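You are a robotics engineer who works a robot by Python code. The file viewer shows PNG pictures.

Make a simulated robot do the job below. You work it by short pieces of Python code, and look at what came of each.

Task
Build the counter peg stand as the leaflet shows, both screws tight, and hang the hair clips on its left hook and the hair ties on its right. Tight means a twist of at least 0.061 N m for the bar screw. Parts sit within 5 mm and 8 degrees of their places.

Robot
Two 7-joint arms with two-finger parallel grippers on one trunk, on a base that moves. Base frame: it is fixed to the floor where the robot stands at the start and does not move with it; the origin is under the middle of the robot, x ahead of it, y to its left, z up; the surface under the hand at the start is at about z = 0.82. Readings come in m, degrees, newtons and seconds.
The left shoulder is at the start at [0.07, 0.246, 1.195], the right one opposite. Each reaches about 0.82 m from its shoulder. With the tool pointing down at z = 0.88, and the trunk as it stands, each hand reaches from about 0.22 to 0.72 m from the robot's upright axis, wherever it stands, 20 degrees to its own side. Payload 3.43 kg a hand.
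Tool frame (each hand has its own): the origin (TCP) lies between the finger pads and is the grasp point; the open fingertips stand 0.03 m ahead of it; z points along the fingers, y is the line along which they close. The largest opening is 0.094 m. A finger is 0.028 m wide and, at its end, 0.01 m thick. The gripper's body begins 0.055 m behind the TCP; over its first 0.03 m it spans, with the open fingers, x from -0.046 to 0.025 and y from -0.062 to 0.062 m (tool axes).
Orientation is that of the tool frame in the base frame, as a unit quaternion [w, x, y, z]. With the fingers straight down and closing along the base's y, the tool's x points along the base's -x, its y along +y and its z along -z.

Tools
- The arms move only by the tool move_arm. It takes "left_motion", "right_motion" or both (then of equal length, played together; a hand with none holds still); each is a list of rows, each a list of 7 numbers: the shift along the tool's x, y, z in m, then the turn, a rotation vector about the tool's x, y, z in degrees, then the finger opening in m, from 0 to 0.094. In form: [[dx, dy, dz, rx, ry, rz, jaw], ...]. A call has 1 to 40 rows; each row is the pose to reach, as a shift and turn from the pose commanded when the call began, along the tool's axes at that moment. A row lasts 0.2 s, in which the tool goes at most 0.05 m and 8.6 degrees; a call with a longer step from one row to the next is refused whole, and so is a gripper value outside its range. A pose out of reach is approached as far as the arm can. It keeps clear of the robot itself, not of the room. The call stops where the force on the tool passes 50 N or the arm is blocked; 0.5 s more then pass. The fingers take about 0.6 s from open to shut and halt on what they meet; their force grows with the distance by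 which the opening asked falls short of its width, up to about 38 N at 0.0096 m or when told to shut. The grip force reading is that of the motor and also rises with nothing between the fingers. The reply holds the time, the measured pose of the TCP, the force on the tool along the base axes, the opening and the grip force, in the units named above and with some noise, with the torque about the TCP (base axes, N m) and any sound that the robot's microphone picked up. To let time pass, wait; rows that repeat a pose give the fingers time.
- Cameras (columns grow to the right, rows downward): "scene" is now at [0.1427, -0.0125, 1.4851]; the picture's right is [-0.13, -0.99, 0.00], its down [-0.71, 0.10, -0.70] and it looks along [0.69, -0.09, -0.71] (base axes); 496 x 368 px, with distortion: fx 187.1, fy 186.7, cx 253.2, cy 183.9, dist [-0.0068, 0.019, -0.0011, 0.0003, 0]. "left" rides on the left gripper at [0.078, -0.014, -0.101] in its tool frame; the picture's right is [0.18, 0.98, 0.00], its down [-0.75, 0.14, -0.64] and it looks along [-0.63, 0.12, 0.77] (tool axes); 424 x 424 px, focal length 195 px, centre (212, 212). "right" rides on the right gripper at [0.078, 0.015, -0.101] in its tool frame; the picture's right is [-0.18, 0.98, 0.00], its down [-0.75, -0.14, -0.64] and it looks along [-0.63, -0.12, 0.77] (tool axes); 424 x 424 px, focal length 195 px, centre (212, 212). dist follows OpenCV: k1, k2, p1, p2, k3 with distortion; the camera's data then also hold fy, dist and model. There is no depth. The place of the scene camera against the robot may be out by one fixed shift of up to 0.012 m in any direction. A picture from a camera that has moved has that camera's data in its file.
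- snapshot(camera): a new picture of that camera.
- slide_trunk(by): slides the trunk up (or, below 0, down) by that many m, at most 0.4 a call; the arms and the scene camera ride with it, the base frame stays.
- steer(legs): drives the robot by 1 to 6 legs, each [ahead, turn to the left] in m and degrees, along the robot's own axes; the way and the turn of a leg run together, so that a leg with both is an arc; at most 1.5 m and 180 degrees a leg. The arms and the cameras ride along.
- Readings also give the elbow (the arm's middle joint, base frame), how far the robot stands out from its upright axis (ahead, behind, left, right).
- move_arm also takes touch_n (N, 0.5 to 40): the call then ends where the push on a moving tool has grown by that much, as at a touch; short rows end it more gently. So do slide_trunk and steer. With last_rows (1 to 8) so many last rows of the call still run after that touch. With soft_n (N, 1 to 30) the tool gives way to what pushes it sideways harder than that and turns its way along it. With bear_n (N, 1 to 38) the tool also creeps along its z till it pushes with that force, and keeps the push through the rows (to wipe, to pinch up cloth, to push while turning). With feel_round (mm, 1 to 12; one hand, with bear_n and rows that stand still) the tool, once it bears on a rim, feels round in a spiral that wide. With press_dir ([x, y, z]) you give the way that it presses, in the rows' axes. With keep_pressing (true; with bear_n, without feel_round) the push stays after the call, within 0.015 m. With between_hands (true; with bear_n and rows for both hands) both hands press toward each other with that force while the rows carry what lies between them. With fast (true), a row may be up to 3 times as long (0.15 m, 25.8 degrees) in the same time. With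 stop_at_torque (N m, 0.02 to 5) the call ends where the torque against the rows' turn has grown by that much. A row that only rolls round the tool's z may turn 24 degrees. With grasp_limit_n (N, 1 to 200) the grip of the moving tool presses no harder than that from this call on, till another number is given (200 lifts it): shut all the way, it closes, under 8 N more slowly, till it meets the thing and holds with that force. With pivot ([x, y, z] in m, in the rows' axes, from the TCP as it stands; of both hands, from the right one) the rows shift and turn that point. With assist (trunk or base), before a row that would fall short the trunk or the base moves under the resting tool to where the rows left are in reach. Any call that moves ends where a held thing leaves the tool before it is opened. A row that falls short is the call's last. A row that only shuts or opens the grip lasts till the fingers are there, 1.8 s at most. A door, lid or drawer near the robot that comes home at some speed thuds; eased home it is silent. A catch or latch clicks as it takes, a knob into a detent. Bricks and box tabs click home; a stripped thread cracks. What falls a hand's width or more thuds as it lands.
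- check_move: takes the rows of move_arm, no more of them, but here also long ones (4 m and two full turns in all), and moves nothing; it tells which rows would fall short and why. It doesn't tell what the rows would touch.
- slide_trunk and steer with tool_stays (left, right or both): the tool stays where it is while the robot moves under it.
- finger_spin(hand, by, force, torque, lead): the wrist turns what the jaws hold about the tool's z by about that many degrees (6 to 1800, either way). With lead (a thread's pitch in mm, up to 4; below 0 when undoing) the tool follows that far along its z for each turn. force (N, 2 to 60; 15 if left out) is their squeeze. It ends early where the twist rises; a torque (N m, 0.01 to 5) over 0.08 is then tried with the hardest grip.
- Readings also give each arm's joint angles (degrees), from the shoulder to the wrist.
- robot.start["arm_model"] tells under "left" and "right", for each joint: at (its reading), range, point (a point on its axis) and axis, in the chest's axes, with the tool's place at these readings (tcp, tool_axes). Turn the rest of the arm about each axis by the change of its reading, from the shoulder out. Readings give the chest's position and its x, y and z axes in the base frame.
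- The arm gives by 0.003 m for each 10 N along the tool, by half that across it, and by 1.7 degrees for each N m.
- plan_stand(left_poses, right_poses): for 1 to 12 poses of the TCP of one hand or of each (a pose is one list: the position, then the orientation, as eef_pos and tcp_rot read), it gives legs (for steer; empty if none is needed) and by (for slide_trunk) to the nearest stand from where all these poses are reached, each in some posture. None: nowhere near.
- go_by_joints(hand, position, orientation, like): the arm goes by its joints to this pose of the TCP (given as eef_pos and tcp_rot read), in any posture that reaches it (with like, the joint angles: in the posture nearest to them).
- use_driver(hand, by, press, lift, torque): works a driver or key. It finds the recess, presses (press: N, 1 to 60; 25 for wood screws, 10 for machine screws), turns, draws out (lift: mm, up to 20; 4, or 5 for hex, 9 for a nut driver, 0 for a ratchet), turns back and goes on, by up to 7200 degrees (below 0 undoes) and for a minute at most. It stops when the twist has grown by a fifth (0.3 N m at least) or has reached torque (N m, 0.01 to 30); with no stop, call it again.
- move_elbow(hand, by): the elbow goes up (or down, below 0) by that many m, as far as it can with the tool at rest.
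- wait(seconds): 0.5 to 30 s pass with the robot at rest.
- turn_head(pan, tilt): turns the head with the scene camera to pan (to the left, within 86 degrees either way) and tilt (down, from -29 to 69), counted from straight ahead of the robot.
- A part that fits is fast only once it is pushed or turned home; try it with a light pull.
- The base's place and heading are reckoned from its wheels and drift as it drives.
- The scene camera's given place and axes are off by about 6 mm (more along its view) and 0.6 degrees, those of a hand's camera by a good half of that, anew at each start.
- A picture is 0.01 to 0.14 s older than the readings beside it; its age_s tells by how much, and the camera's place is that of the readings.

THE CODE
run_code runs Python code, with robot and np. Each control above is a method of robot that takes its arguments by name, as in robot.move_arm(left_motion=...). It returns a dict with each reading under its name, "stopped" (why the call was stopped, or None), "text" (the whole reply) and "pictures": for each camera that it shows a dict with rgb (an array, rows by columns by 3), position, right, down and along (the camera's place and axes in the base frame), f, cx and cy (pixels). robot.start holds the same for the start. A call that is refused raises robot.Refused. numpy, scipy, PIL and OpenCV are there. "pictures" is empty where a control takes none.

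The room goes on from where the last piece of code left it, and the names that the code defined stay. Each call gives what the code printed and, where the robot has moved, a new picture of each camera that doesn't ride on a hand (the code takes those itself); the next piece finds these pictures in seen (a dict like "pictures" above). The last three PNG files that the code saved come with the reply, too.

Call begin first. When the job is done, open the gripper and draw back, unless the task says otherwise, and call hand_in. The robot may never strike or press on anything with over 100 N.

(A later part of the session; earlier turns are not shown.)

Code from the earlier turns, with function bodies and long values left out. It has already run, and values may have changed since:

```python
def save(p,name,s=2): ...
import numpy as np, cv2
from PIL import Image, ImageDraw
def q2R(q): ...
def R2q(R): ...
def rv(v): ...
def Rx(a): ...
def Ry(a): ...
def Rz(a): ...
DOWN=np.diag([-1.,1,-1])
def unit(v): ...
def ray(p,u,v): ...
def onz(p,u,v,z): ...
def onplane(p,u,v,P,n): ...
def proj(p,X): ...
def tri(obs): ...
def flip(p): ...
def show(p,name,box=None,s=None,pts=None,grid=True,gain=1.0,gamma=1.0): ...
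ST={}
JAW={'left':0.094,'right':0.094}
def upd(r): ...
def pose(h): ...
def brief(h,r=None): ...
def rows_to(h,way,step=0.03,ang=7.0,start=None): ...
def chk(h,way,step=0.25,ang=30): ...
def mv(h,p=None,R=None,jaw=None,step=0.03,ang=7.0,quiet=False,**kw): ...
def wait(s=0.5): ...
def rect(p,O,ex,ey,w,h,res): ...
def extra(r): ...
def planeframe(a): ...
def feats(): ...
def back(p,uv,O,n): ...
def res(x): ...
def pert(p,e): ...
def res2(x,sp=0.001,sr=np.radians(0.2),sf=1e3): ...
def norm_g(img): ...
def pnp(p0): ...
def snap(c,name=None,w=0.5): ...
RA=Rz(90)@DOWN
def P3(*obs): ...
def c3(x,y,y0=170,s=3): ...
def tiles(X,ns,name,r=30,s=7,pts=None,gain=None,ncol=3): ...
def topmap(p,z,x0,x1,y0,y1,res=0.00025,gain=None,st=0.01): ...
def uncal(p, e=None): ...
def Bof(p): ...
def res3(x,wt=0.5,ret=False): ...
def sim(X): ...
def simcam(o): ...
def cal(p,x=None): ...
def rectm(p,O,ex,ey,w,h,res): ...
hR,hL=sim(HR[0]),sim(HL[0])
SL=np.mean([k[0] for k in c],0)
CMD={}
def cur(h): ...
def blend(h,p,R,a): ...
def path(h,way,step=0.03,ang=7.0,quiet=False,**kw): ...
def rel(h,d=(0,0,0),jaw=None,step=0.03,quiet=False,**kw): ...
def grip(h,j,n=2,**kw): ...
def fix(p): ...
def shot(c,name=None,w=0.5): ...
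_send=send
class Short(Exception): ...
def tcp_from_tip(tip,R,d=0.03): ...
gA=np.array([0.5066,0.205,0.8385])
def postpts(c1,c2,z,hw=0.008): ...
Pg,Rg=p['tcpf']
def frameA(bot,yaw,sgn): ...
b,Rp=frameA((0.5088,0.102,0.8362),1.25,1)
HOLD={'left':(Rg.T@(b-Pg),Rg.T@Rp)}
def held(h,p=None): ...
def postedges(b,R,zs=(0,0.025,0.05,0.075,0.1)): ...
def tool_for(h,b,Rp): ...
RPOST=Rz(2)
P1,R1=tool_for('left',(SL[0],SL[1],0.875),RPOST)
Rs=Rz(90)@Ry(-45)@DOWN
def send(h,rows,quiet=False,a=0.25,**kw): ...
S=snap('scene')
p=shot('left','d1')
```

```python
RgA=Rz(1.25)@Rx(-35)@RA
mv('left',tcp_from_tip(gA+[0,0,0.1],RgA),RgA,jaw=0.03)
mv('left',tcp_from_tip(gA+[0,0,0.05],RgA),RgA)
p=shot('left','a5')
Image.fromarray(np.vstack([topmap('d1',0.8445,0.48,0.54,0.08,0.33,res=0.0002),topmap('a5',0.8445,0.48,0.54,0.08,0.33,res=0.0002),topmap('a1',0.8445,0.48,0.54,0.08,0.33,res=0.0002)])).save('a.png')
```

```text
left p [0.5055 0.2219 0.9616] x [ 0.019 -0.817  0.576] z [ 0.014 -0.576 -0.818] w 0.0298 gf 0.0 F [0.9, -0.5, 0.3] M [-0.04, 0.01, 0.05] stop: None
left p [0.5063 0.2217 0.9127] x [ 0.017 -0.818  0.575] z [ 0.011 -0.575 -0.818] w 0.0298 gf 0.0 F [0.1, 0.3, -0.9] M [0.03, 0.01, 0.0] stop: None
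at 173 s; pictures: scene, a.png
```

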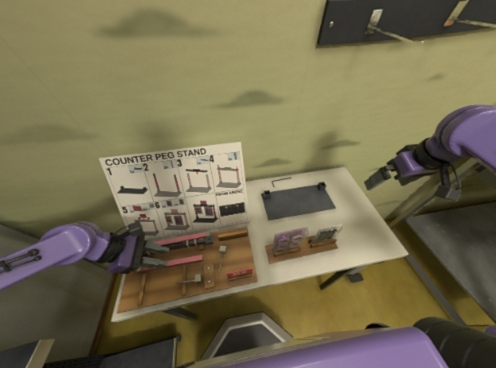

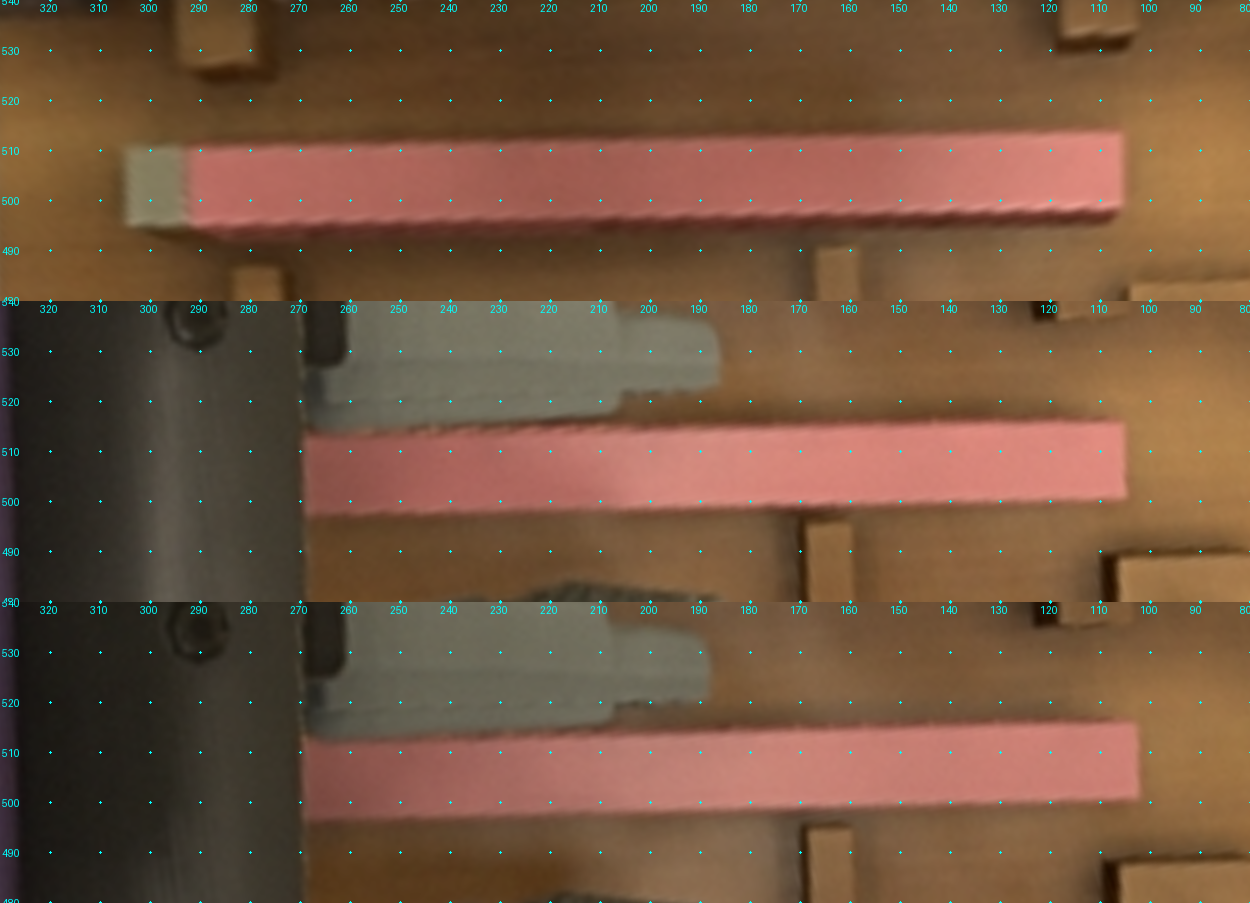

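```python
RgA=Rz(1.0)@Rx(-35)@RA
gA=np.array([0.5063,0.205,0.8385])
mv('left',tcp_from_tip(gA+[0,0,0.008],RgA),RgA,step=0.015)
mv('left',tcp_from_tip(gA+[0,0,-0.007],RgA),RgA,step=0.002,touch_n=3)
rel('left',(0,0,0.0005))
p0=shot('left','a6')
grip('left',0.0,n=1)
p1=shot('left','a7'); Pg,Rg=p1['tcpf']
b,Rp=frameA((0.5082,0.105,0.8362),1.0,1)
HOLD={'left':(Rg.T@(b-Pg),Rg.T@Rp)}; print(HOLD)
rel('left',(0,0,0.006),step=0.003)
T=[p0,p1]
for i in range(4):
    T.append(shot('left',None,w=2.5)); print(ST['left_width'],ST['left_gripper_force'],ST['left_contact_force'],extra(ST))
Image.fromarray(np.hstack([t['rgb'][210:400,165:240] for t in T])).resize((450*3,190*3),Image.BICUBIC).save('a.png')
```

```text
left p [0.506  0.2229 0.8714] x [ 0.017 -0.817  0.576] z [ 0.013 -0.576 -0.818] w 0.0298 gf 0.0 F [-0.2, 0.1, -0.7] M [0.02, -0.02, 0.02] stop: None
left p [0.5053 0.2205 0.8602] x [ 0.019 -0.817  0.576] z [ 0.014 -0.576 -0.818] w 0.0298 gf 0.0 F [0.7, 0.1, 0.4] M [0.03, -0.01, -0.01] stop: stopped in row 8 (left hand): the force on the tool changed by as much as was asked; the commanded pose now lies on the row's line, as far along as the tool got
  >> stopped in row 8 (left hand): the force on the tool changed by as much as was asked; the commanded pose now lies on the row's line, as far along as the tool got
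left p [0.5064 0.2213 0.862 ] x [ 0.018 -0.819  0.573] z [ 0.013 -0.573 -0.819] w 0.0298 gf 0.1 F [0.3, 0.3, 0.5] M [-0.02, 0.0, -0.01] stop: None
left p [0.5063 0.2213 0.8616] x [ 0.018 -0.819  0.573] z [ 0.013 -0.573 -0.819] w 0.0149 gf 38.1 F [-0.1, 0.4, -0.4] M [-0.04, -0.02, -0.01] stop: None
{'left': (array([0.0816, 0.0005, 0.0878]), array([[-0.5732, -0.0038, -0.8194],
       [ 0.0004,  1.    , -0.0049],
       [ 0.8194, -0.0031, -0.5732]]))}
left p [0.5066 0.2221 0.8664] x [ 0.019 -0.819  0.574] z [ 0.014 -0.573 -0.819] w 0.0149 gf 37.8 F [0.1, 0.5, -1.1] M [0.01, 0.01, 0.02] stop: None
0.0149 38.1 [0.5, -0.2, -0.8] 
0.0149 38.2 [0.2, -0.2, -1.8] 
0.0149 38.1 [0.2, -0.1, -0.9] 
0.0149 38.2 [0.2, -0.4, -1.2]
at 190 s; pictures: scene, a.png
```

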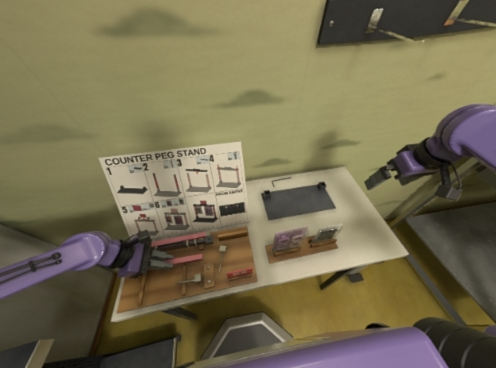

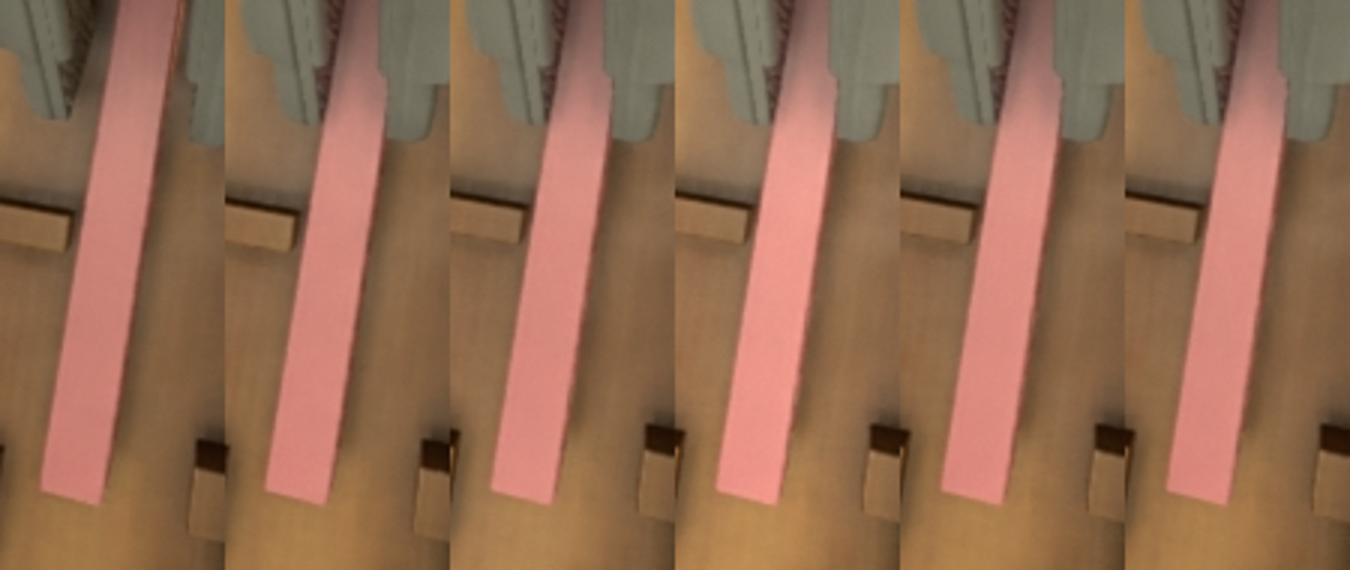

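```python
P,R=cur('left')
path('left',[(P+[0,0,0.027],R),(P,R)]*4+[(P+[0,0,0.027],R),(P+[0,0,0.027],R),(P,R)],step=0.03)
p2=shot('left'); print(ST['left_width'])
Image.fromarray(np.hstack([t['rgb'][210:400,165:240] for t in [T[-1],p2]])).resize((150*4,190*4),Image.BICUBIC).save('a.png')
```

```text
left p [0.5057 0.2216 0.867 ] x [ 0.018 -0.818  0.574] z [ 0.014 -0.574 -0.819] w 0.0149 gf 38.1 F [0.0, 0.3, -2.2] M [0.01, 0.01, 0.0] stop: None
0.0149
at 193 s; pictures: scene, a.png
```

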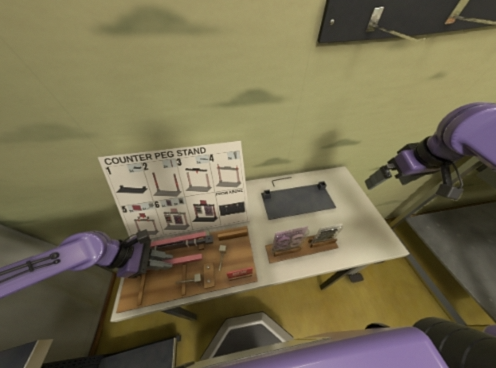

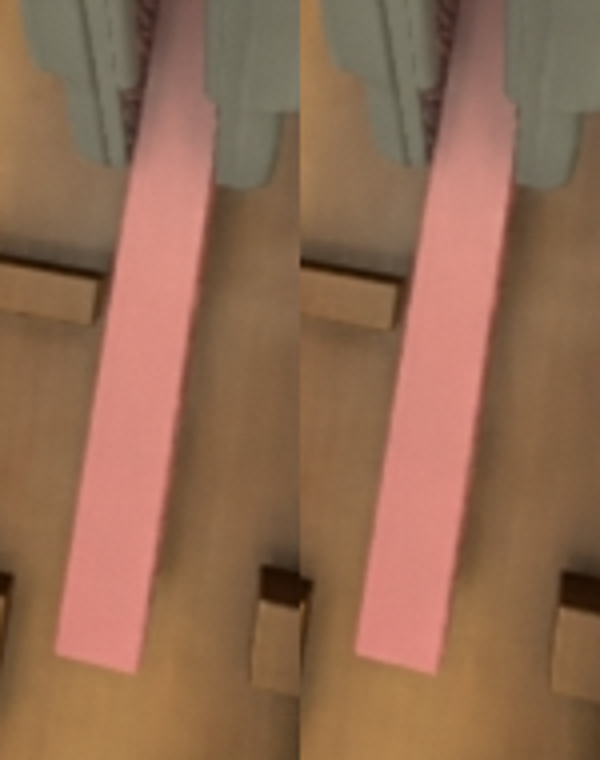

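```python
T=[p2]
for i in range(3):
    rel('left',(0,0,0.045),step=0.01); T.append(shot('left'))
path('left',[tool_for('left',(0.56,0.17,0.93),RPOST)],step=0.015,ang=4)
T.append(shot('left'))
Image.fromarray(np.hstack([t['rgb'][210:400,165:240] for t in T])).resize((75*len(T)*3,190*3),Image.BICUBIC).save('a.png')
```

```text
left p [0.5054 0.2219 0.9114] x [ 0.018 -0.818  0.574] z [ 0.014 -0.574 -0.819] w 0.0149 gf 37.7 F [-0.5, 0.1, -1.0] M [0.06, 0.04, -0.02] stop: None
left p [0.5054 0.2204 0.9568] x [ 0.019 -0.819  0.574] z [ 0.014 -0.573 -0.819] w 0.0149 gf 38.0 F [-0.4, 0.2, -1.6] M [0.03, -0.01, -0.01] stop: None
left p [0.506  0.2206 1.0022] x [ 0.019 -0.819  0.574] z [ 0.014 -0.573 -0.819] w 0.0149 gf 38.1 F [0.0, 0.1, -0.6] M [0.0, -0.03, 0.0] stop: None
left p [0.522  0.1967 1.0229] x [-0.613 -0.783 -0.105] z [ 0.322 -0.126 -0.938] w 0.0149 gf 37.7 F [-0.6, 0.1, -0.9] M [-0.02, -0.01, -0.01] stop: None
  >> left hand out of reach, approached as far as the arm can: row 15 (row 15: joint 4 at its end (1 is at the shoulder); short by 0.002 m and 4.0 degrees)
Traceback (most recent call last):
  File "code36", line 5, in <module>
    path('left',[tool_for('left',(0.56,0.17,0.93),RPOST)],step=0.015,ang=4)
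    ~~~~^^^^^^^^^^^^^^^^^^^^^^^^^^^^^^^^^^^^^^^^^^^^^^^^^^^^^^^^^^^^^^^^^^^
  File "code26", line 21, in path
    return send(h,rows_to(h,way,step,ang,start=cur(h)),quiet,**kw)
  File "code32", line 5, in send
    CMD[h]=pose(h); raise Short('fell short')
                    ^^^^^^^^^^^^^^^^^^^^^^^^^
Short: fell short
at 203 s; pictures: scene
```

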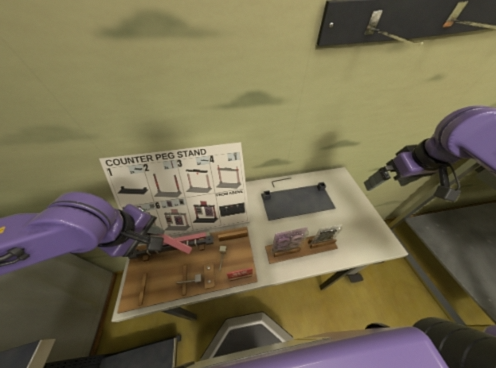

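```python
def path(h,way,step=0.03,ang=7.0,quiet=False,check=True,**kw):
    rows=rows_to(h,way,step,ang,start=cur(h))
    if check:
        t=robot.check_move(**{h+'_motion':rows})['text']
        if 'every row is in reach' not in t: print(t); raise Short('would fall short; not moved')
    return send(h,rows,quiet,**kw)
path('left',[tool_for('left',(0.62,0.04,0.96),RPOST)],step=0.015,ang=4)
T.append(shot('left'))
path('left',[tool_for('left',(0.65,-0.155,1.01),RPOST),tool_for('left',(SL[0],SL[1],0.97),RPOST),tool_for('left',(SL[0],SL[1],0.90),RPOST)],step=0.015,ang=4)
T.append(shot('left'))
Image.fromarray(np.hstack([t['rgb'][210:400,165:240] for t in T])).resize((75*len(T)*3,190*3),Image.BICUBIC).save('a.png')
print(ST['left_elbow'])
```

```text
left p [0.5935 0.0392 1.0767] x [-0.576 -0.026 -0.817] z [ 0.816  0.025 -0.577] w 0.0149 gf 38.2 F [0.3, 0.1, -1.1] M [-0.01, 0.01, 0.02] stop: None
left p [ 0.6949 -0.1552  1.0171] x [-0.576 -0.027 -0.817] z [ 0.816  0.025 -0.577] w 0.0149 gf 37.8 F [-0.6, -0.5, -1.3] M [0.03, 0.0, 0.0] stop: None
[0.4695, 0.1408, 1.2625]
at 213 s; pictures: scene, a.png
```

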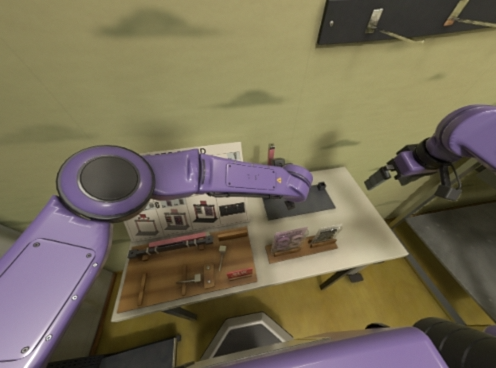

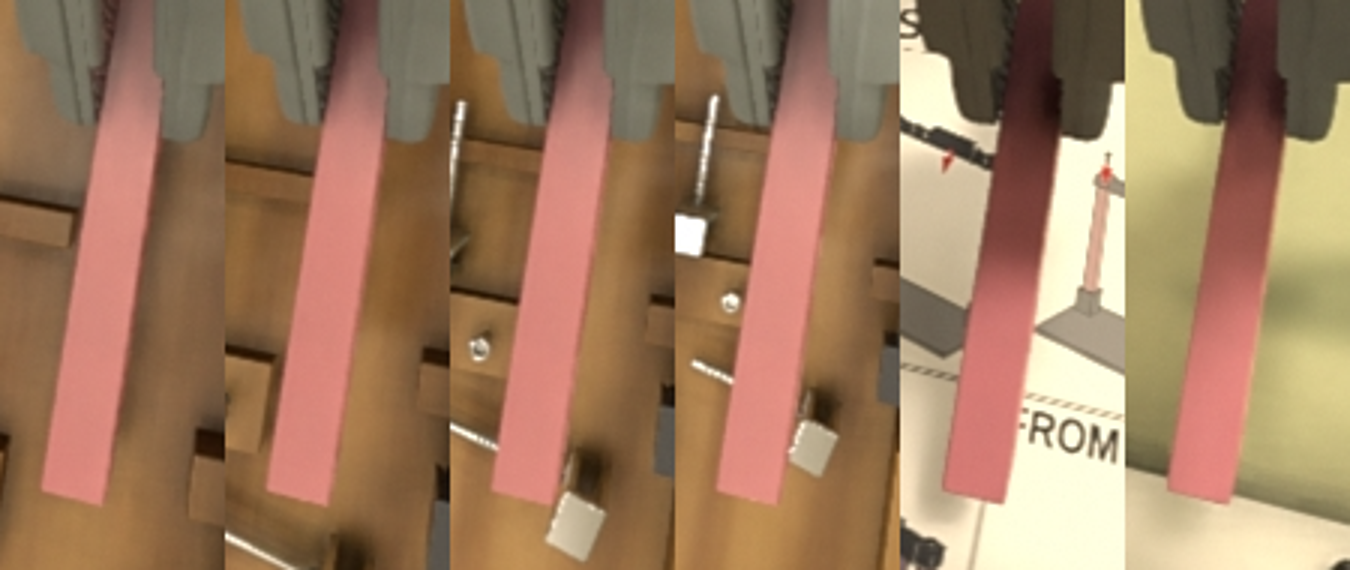

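```python
path('right',[((0.66,-0.38,1.03),Rz(45)@Ry(-30)@DOWN),((0.715,-0.30,0.95),Rs)])
path('left',[tool_for('left',(SL[0],SL[1],0.864),RPOST)],step=0.01)
def boxpts(b,R,hw,zs): return [np.array(b)+R@[sx*hw,sy*hw,z] for z in zs for sx in(1,-1) for sy in(1,-1)]
def look_post(h,o,S_):
    p=shot(h,'v1'); q=shot(o,'v2'); b,R=held(h,p); print('bottom',b,R[:,2])
    pts=boxpts(b,R,0.008,[0,0.05,0.1])+boxpts(S_,RPOST,0.012,[0])
    tiles(S_+[0,0,0.015],[p,q],'a.png',r=45,s=7,pts=pts,ncol=2)
    show(q,'b.png',box=(100,170,320,400),s=4,pts=pts,gain=1.3)
look_post('left','right',SL)
```

```text
right p [ 0.7133 -0.2985  0.9514] x [ 0.001 -0.702 -0.712] z [-0.001  0.712 -0.702] w 0.0941 gf 0.1 F [-0.5, -0.4, 0.0] M [0.02, 0.01, 0.02] stop: None
left p [ 0.6966 -0.156   0.9808] x [-0.576 -0.027 -0.817] z [ 0.816  0.025 -0.577] w 0.0149 gf 37.9 F [-0.9, -0.1, -2.1] M [-0.03, 0.04, -0.03] stop: None
bottom [ 0.7201 -0.1538  0.8632] [ 0.002 -0.006  1.   ]
at 219 s; pictures: scene, a.png, b.png
```

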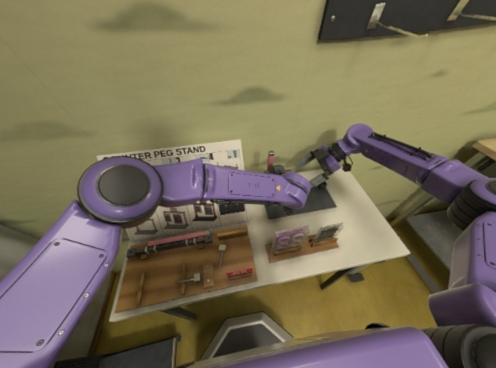

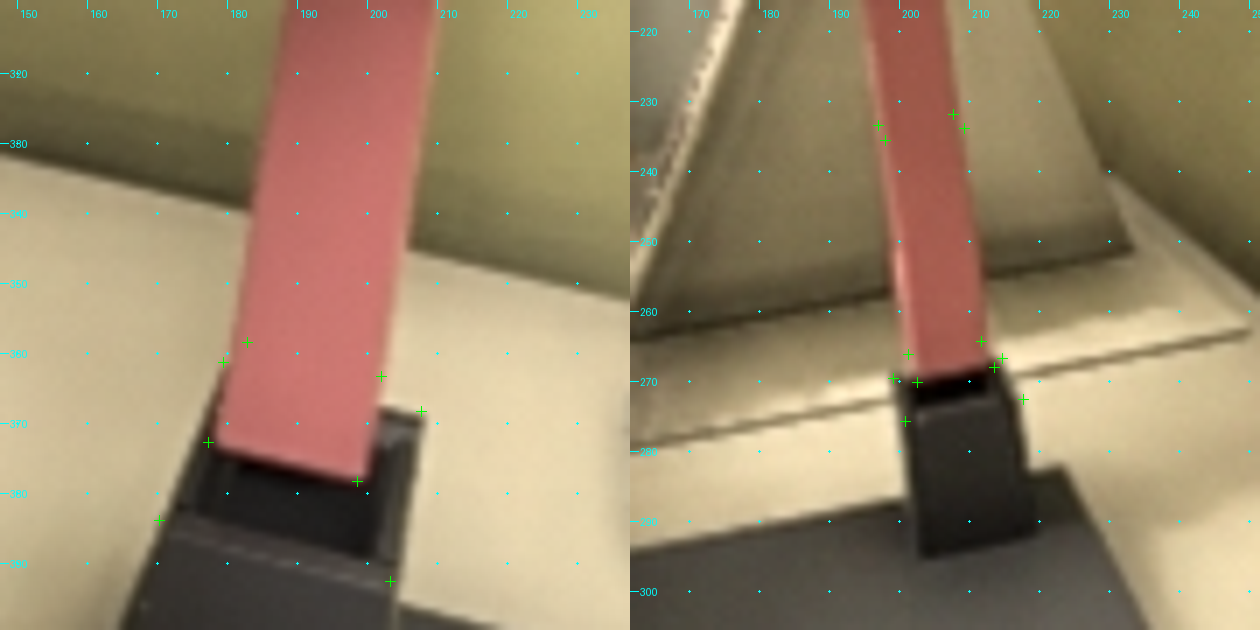

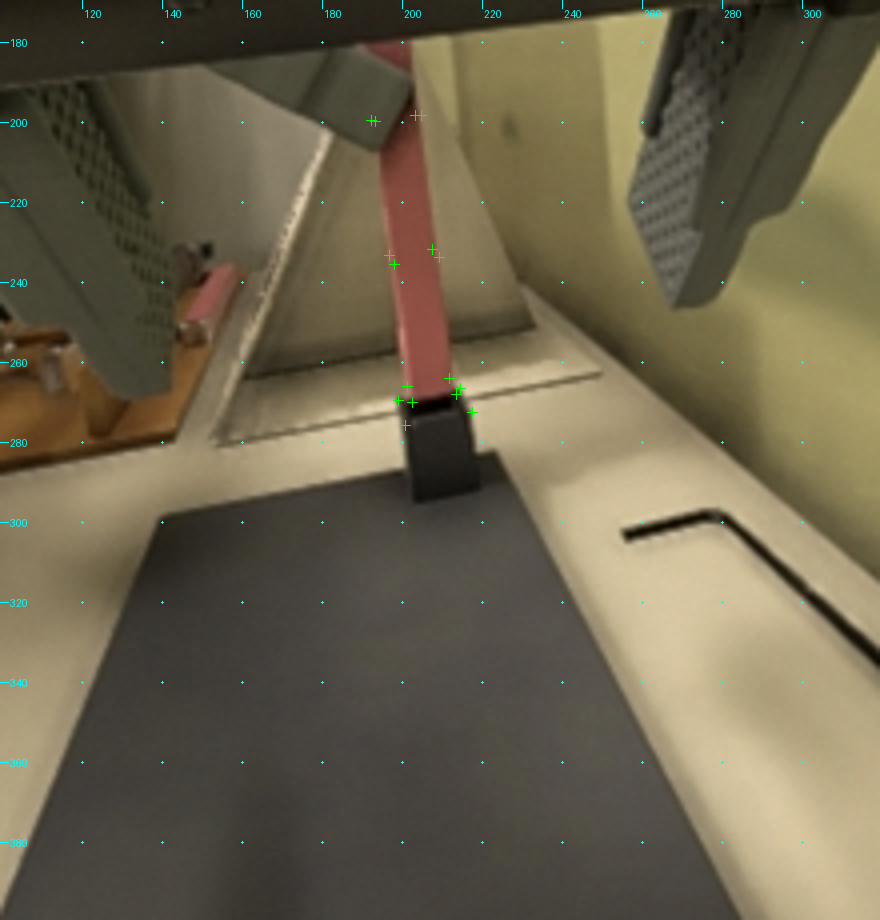

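```python
path('left',[tool_for('left',(SL[0],SL[1],0.825),RPOST)],step=0.002,touch_n=6)
wait(); brief('left')
look_post('left','right',SL)
```

```text
left p [ 0.695  -0.1547  0.9457] x [-0.569 -0.022 -0.822] z [ 0.822  0.023 -0.57 ] w 0.0149 gf 37.9 F [-0.3, -0.8, 4.4] M [-0.08, 0.07, -0.06] stop: None
left p [ 0.6949 -0.1547  0.9457] x [-0.568 -0.021 -0.822] z [ 0.822  0.025 -0.569] w 0.0149 gf 37.3 F [-0.7, -1.9, 4.4] M [-0.04, 0.06, -0.03] stop: None
bottom [ 0.7202 -0.1538  0.8281] [-0.0053 -0.0018  1.    ]
at 225 s; pictures: scene, a.png, b.png
```

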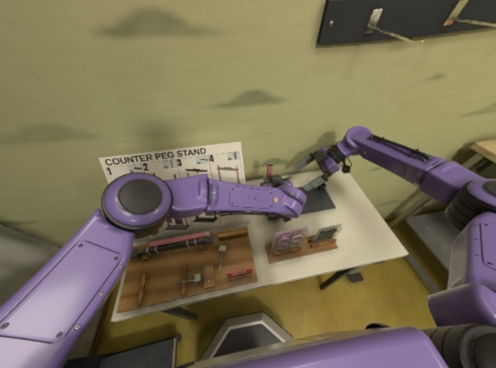

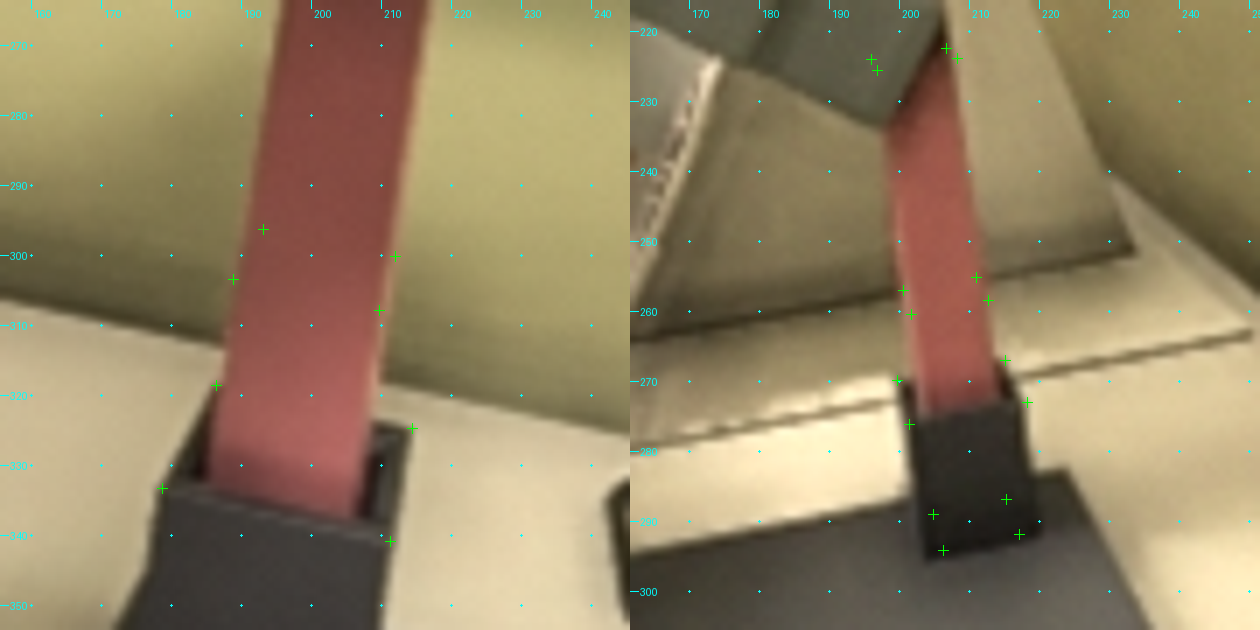

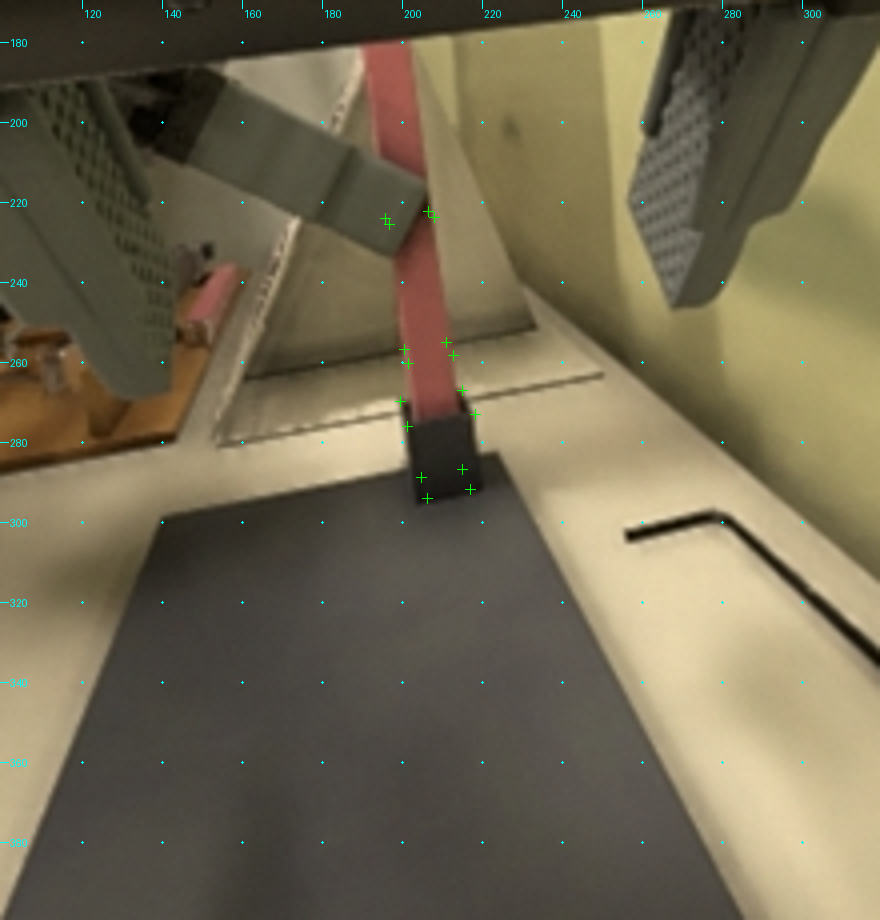

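```python
for i in range(3):
    rel('left',(0,0,-0.0012),step=0.001,quiet=True); r=wait(); print(pose('left')[0],ST['left_contact_force'],ST['left_moment'],extra(r))
    if ST['left_contact_force'][2]>18: break
P,R=cur('left'); print(P)
```

```text
[ 0.6946 -0.1553  0.9449] [-0.3, -0.5, 8.2] [-0.08, -0.05, -0.06] 
[ 0.6946 -0.1553  0.9449] [-2.5, -1.5, 11.4] [-0.09, 0.01, -0.05] 
[ 0.6945 -0.1553  0.9448] [-1.7, -0.4, 13.0] [-0.1, 0.0, -0.02] 
[ 0.6949 -0.1552  0.9421]
at 228 s; pictures: scene
```

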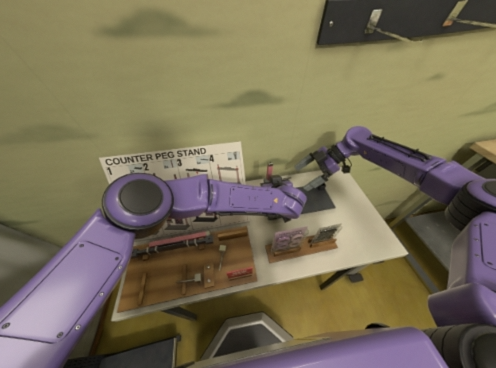

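```python
for i in range(3):
    send('left',[list(cur('left')[1].T@[0,0,-0.0012])+[0,0,0,0.0]],quiet=True,a=0); r=wait(); print(pose('left')[0],ST['left_contact_force'],ST['left_moment'],extra(r))
print('up')
for i in range(7):
    send('left',[list(cur('left')[1].T@[0,0,0.0018])+[0,0,0,0.0]],quiet=True,a=0); r=wait(); print(pose('left')[0],ST['left_contact_force'],ST['left_moment'],extra(r))
    if ST['left_contact_force'][2]<-4: break
```

```text
[ 0.6942 -0.1555  0.9442] [-1.9, -1.5, 17.2] [-0.06, -0.07, -0.05] 
[ 0.694  -0.1557  0.9442] [-2.4, -0.8, 19.7] [-0.02, -0.08, -0.02] 
[ 0.6931 -0.1554  0.9442] [-1.9, -0.4, 20.8] [-0.01, -0.12, -0.04] 
up
[ 0.6936 -0.1554  0.9443] [-2.2, -0.2, 19.4] [0.02, -0.08, -0.03] 
[ 0.6935 -0.1548  0.9434] [-1.5, -1.4, 14.0] [-0.07, -0.12, -0.05] 
[ 0.6949 -0.1562  0.9448] [-1.9, -1.2, 10.4] [-0.01, 0.0, 0.0] 
[ 0.6952 -0.1561  0.9449] [-1.5, -1.9, 6.9] [-0.09, 0.02, -0.01] 
[ 0.6953 -0.156   0.9449] [-1.0, -1.3, 2.7] [-0.11, -0.04, -0.05] 
[ 0.6948 -0.1549  0.9441] [-0.3, -1.0, -1.7] [-0.14, 0.06, -0.06] 
[ 0.6961 -0.1545  0.9474] [-1.4, -1.5, -2.9] [-0.16, 0.19, -0.06]
at 238 s; pictures: scene
```

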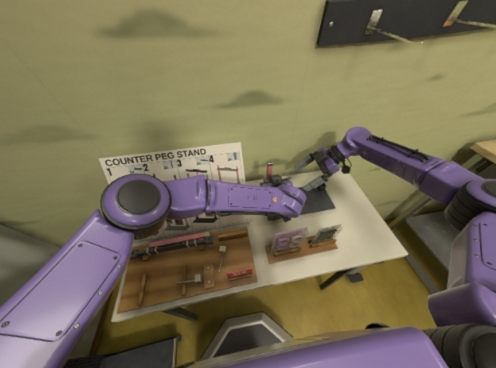

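```python
def nudge(h,d,pr=True,w=0.5):
    send(h,[list(cur(h)[1].T@np.array(d,float))+[0,0,0,JAW[h]]],quiet=True,a=0); r=wait(w)
    if pr: print(pose(h)[0],ST[h+'_contact_force'],ST[h+'_moment'],ST[h+'_width'],extra(r))
    return np.array(ST[h+'_contact_force'])
q0=shot('right')
for i in range(2): nudge('left',(0,0,0.0016))
q1=shot('right')
print('down')
for i in range(8):
    F=nudge('left',(0,0,-0.002))
    if F[2]>12: break
q2=shot('right')
Image.fromarray(np.hstack([t['rgb'][200:310,170:250] for t in [q0,q1,q2]])).resize((240*5,110*5),Image.BICUBIC).save('a.png')
```

```text
[ 0.6956 -0.1556  0.9493] [-0.4, 0.3, -1.4] [-0.02, 0.15, 0.01] 0.0149 
[ 0.6957 -0.156   0.95  ] [-0.8, -2.4, -2.3] [-0.13, 0.15, -0.02] 0.0149 
down
[ 0.6952 -0.1554  0.9486] [0.1, -0.8, -0.6] [0.0, 0.14, 0.0] 0.0149 
[ 0.6957 -0.1552  0.946 ] [-1.4, -1.4, -1.0] [-0.09, 0.08, -0.02] 0.0149 
[ 0.6949 -0.156   0.945 ] [-1.1, 0.2, 0.9] [0.01, 0.07, 0.03] 0.0149 
[ 0.6948 -0.155   0.9439] [-0.7, -1.3, 4.9] [-0.05, 0.0, -0.06] 0.0149 
[ 0.6947 -0.1553  0.9438] [-1.8, -0.1, 8.8] [0.05, 0.05, 0.01] 0.0149 
[ 0.6928 -0.1557  0.9444] [-1.7, -1.2, 12.0] [-0.04, -0.13, -0.05] 0.0149 
[ 0.6925 -0.1557  0.9443] [-1.7, -1.5, 16.6] [-0.05, -0.16, -0.05] 0.0149
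at 249 s; pictures: scene, a.png
```

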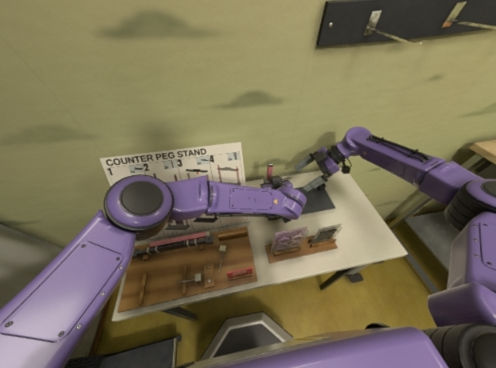

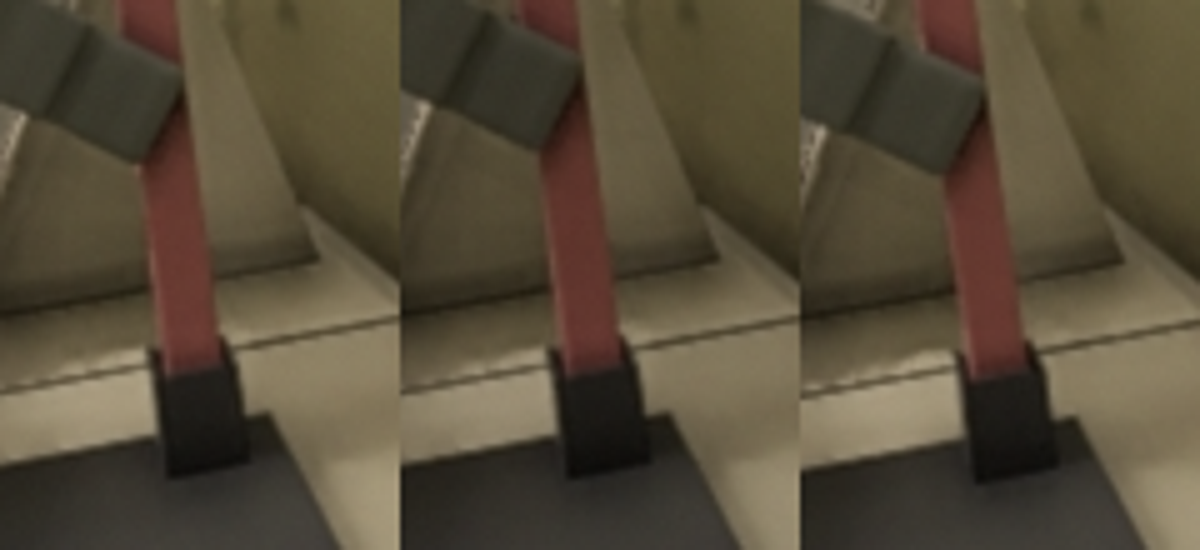

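```python
nudge('left',(0,0,0.0055))
grip('left',0.05,n=2)
CMD['left']=pose('left')
P,R=cur('left'); mv('left',P-R[:,2]*0.06+[0,0,0.04],R,step=0.015)
path('left',[((0.60,0.05,1.10),Ry(-35)@DOWN),((0.53,0.40,1.10),Rz(-30)@DOWN)])
path('right',[((0.69,-0.33,1.03),Rz(70)@Ry(-50)@DOWN)])
q=shot('right','u1'); show(q,'a.png',box=(100,170,320,424),s=4,gain=1.3,pts=boxpts([SL[0],SL[1],0.828],RPOST,0.008,[0.1,0.2]))
```

```text
[ 0.6952 -0.1558  0.9448] [-1.4, -0.9, 4.3] [-0.08, 0.04, -0.01] 0.0149 
left p [ 0.6954 -0.1563  0.9448] x [-0.569 -0.022 -0.822] z [ 0.821  0.027 -0.57 ] w 0.0499 gf 0.1 F [-0.4, -0.3, 0.5] M [-0.01, 0.01, 0.01] stop: None
left p [ 0.6463 -0.1569  1.0156] x [-0.569 -0.022 -0.822] z [ 0.821  0.027 -0.57 ] w 0.0499 gf 0.1 F [-1.2, -0.2, -1.2] M [0.01, 0.0, -0.02] stop: None
left p [0.5294 0.4001 1.0971] x [-0.866  0.5   -0.001] z [-0.001 -0.004 -1.   ] w 0.0499 gf 0.0 F [-0.3, -0.1, -0.5] M [0.03, 0.03, 0.0] stop: None
right p [ 0.6902 -0.3276  1.0316] x [-0.219 -0.603 -0.767] z [ 0.262  0.721 -0.641] w 0.0941 gf 0.0 F [0.2, -0.7, -0.5] M [0.0, -0.02, -0.03] stop: None
at 260 s; pictures: scene, a.png
```

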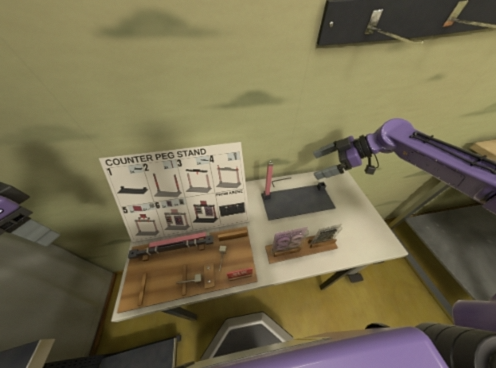

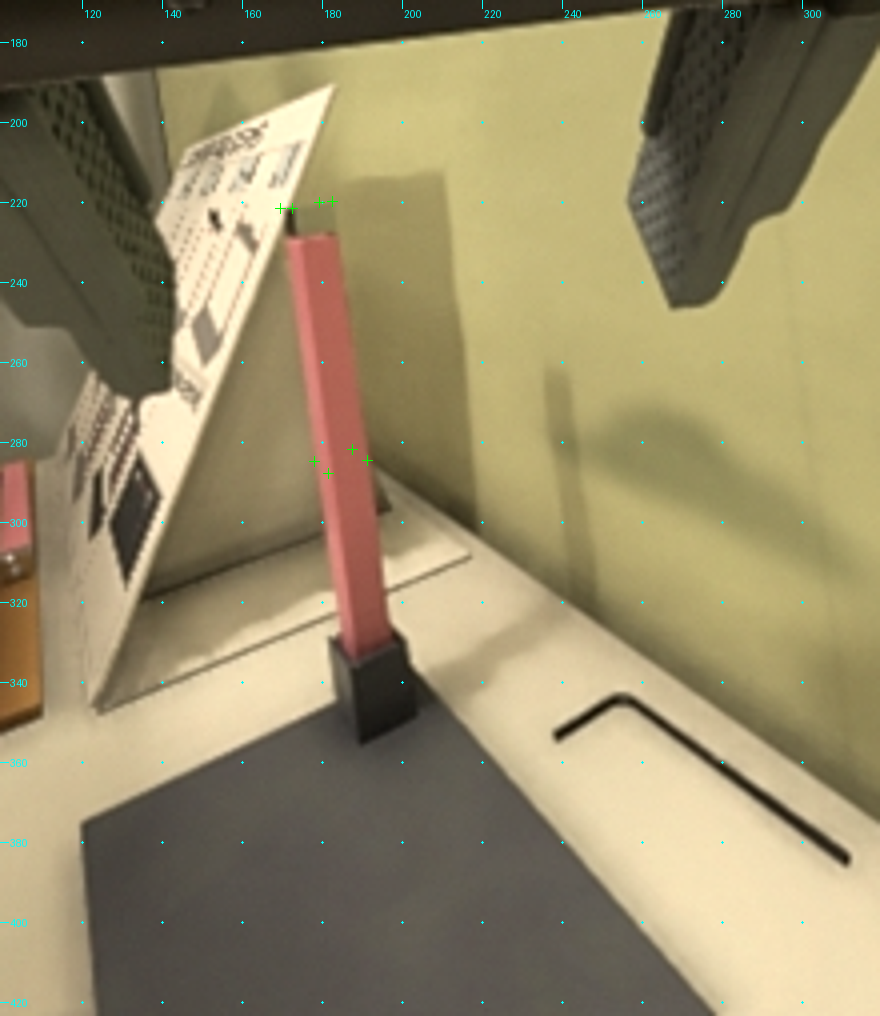

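```python
tiles((0.555,0.15,0.858),['a1','a2','m2','cl7','d1','t1'],'a.png',r=35,s=6)
```

```text
at 260 s; pictures: a.png
```

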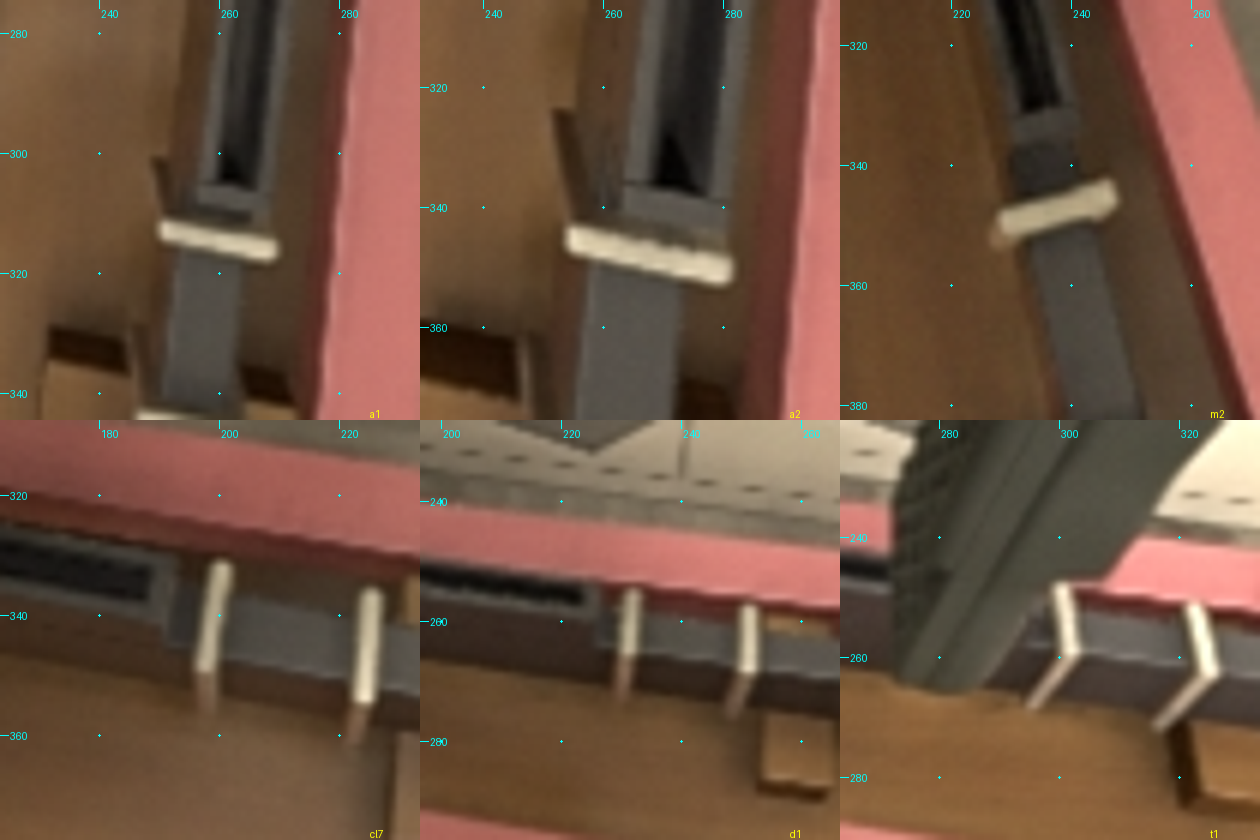

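```python
print('slot top front right',P3(('a1',256.3,308.5),('a2',263,341),('m2',230.5,336),('cl7',191,341.5),('d1',225.5,260.3)))
print('slot top back right',P3(('a1',267.5,310),('a2',280,343.5),('m2',241,334),('cl7',193,332)))
print('rib1 top front',P3(('a1',250,312.7),('a2',253.7,345.3),('m2',228,350),('cl7',197.7,349.5),('d1',231,265.5),('t1',301.7,259.5)))
print('rib1 top back',P3(('a1',269.7,316),('a2',281.5,350.3),('m2',247.3,344.7),('cl7',200.3,331),('d1',232,254.5),('t1',300,247.5)))
print('rib1 bottom front',P3(('a1',249.5,300.7),('a2',253,323.7),('cl7',198,356.5),('d1',230,273.5),('t1',295,268.5)))
print('rib2 top front',P3(('cl7',224.3,354.7),('d1',251,268.5),('t1',325,263.5)))
print('bar top front at rib1',P3(('cl7',222.5,351),('d1',249.5,266),('t1',322.5,261.5)))
print('block front top',P3(('a1',231.5,334.5),('d1',253,287.3)))
RB=Rz(2)@RA
barC=(hR+hL)/2; print(barC)
path('right',[((0.60,-0.33,1.10),Rz(70)@Ry(-20)@DOWN),((0.53,-0.15,1.10),RB),((0.545,0.10,1.02),RB,0.022),((barC[0],barC[1],0.93),RB)])
p=shot('right','b1'); show(p,'a.png',box=(110,170,310,424),s=4,gain=1.4,pts=[hL,hR])
```

```text
slot top front right (array([0.5498, 0.1573, 0.8729]), [1.0, 0.64, 0.39, 0.73, 1.75])
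slot top back right (array([0.559 , 0.1573, 0.8721]), [0.66, 1.05, 0.32, 0.34])
rib1 top front (array([0.5468, 0.1498, 0.8653]), [0.8, 0.42, 0.27, 0.51, 0.91, 0.4])
rib1 top back (array([0.5629, 0.1506, 0.865 ]), [0.68, 0.6, 0.33, 0.39, 0.9, 0.09])
rib1 bottom front (array([0.5485, 0.1496, 0.8368]), [0.25, 1.27, 0.29, 1.07, 0.98])
rib2 top front (array([0.548 , 0.1242, 0.8638]), [0.55, 0.73, 0.41])
bar top front at rib1 (array([0.5508, 0.1262, 0.8631]), [0.45, 0.65, 0.65])
block front top (array([0.5349, 0.1165, 0.8386]), [1.65, 1.65])
[0.5533 0.1993 0.8618]
right p [0.5505 0.2009 0.9303] x [ 0.04  -0.999  0.   ] z [ 0. -0. -1.] w 0.0222 gf 0.0 F [0.2, -1.2, 0.3] M [-0.02, -0.01, -0.02] stop: None
at 266 s; pictures: scene, a.png
```

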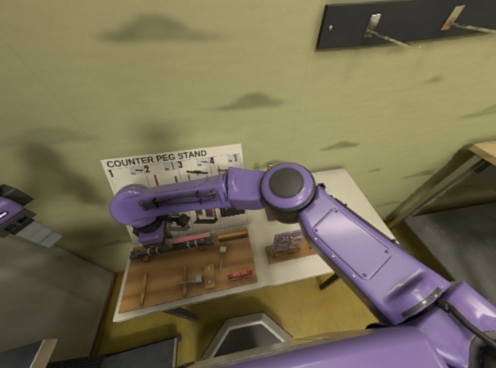

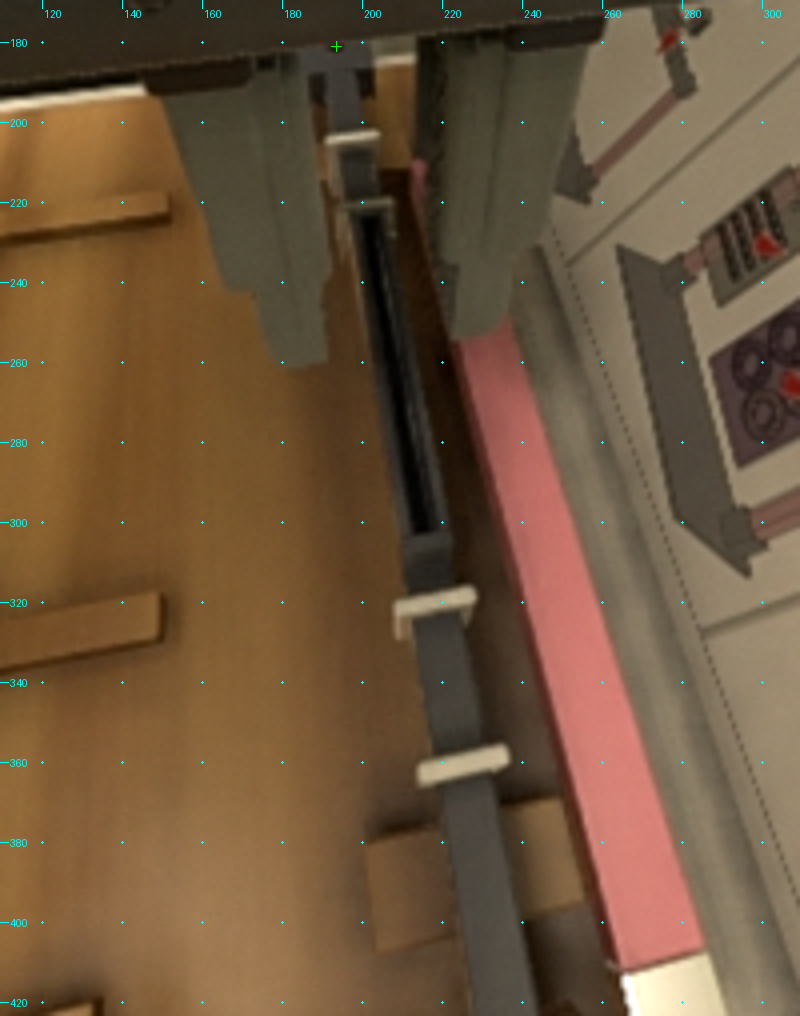

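```python
mv('right',(barC[0],barC[1],0.91),RB,step=0.01)
mv('right',(barC[0],barC[1],0.881),RB,step=0.004,touch_n=4)
grip('right',0.0,n=1,grasp_limit_n=20)
rel('right',(0,0,0.003),step=0.003)
rel('right',(-0.011,-0.0004,0),step=0.004)
rel('right',(0,0,-0.005),step=0.001,touch_n=3)
grip('right',0.022,n=2,grasp_limit_n=200)
rel('right',(0,0,0.05),step=0.01)
p=shot('right','b2')
Image.fromarray(np.vstack([topmap('b1',0.862,0.52,0.60,0.06,0.33),topmap('b2',0.862,0.52,0.60,0.06,0.33),topmap('b2',0.8445,0.52,0.60,0.06,0.33)])).save('a.png')
```

```text
right p [0.5508 0.199  0.9104] x [ 0.04  -0.999  0.   ] z [ 0. -0. -1.] w 0.0222 gf 0.1 F [0.5, -0.5, -0.2] M [0.0, 0.01, 0.0] stop: None
right p [0.5524 0.1999 0.8814] x [ 0.04  -0.999  0.   ] z [ 0. -0. -1.] w 0.0222 gf 0.1 F [0.2, 0.0, 0.3] M [0.0, -0.01, 0.04] stop: None
right p [0.5524 0.1998 0.8811] x [ 0.04  -0.999  0.001] z [-0.001 -0.001 -1.   ] w 0.0098 gf 19.0 F [-0.3, -0.6, 0.2] M [0.09, 0.05, 0.01] stop: None
right p [0.5532 0.2011 0.8838] x [ 0.04  -0.999  0.001] z [ 0.001 -0.001 -1.   ] w 0.0098 gf 18.8 F [0.4, 0.4, -1.9] M [0.02, -0.03, -0.03] stop: None
right p [0.5417 0.1992 0.8857] x [ 0.037 -0.999  0.   ] z [ 0. -0. -1.] w 0.0098 gf 19.2 F [-0.3, 0.1, -1.6] M [0.01, 0.02, -0.02] stop: None
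right p [0.5426 0.2007 0.8814] x [ 0.04  -0.999  0.001] z [-0.001 -0.001 -1.   ] w 0.0098 gf 18.9 F [0.0, 0.1, -1.6] M [0.04, -0.02, 0.0] stop: stopped in row 5 (right hand): the force on the tool changed by as much as was asked; the commanded pose now lies on the row's line, as far along as the tool got
  >> stopped in row 5 (right hand): the force on the tool changed by as much as was asked; the commanded pose now lies on the row's line, as far along as the tool got
right p [0.5407 0.1992 0.8818] x [ 0.04  -0.999  0.001] z [ 0.001 -0.001 -1.   ] w 0.0218 gf 0.2 F [0.8, -0.1, -0.1] M [0.0, 0.01, 0.01] stop: None
right p [0.5433 0.1994 0.9317] x [ 0.037 -0.999  0.001] z [ 0.001 -0.001 -1.   ] w 0.0218 gf 0.0 F [-0.3, -0.6, 0.4] M [0.0, 0.01, -0.01] stop: None
at 277 s; pictures: scene, a.png
```

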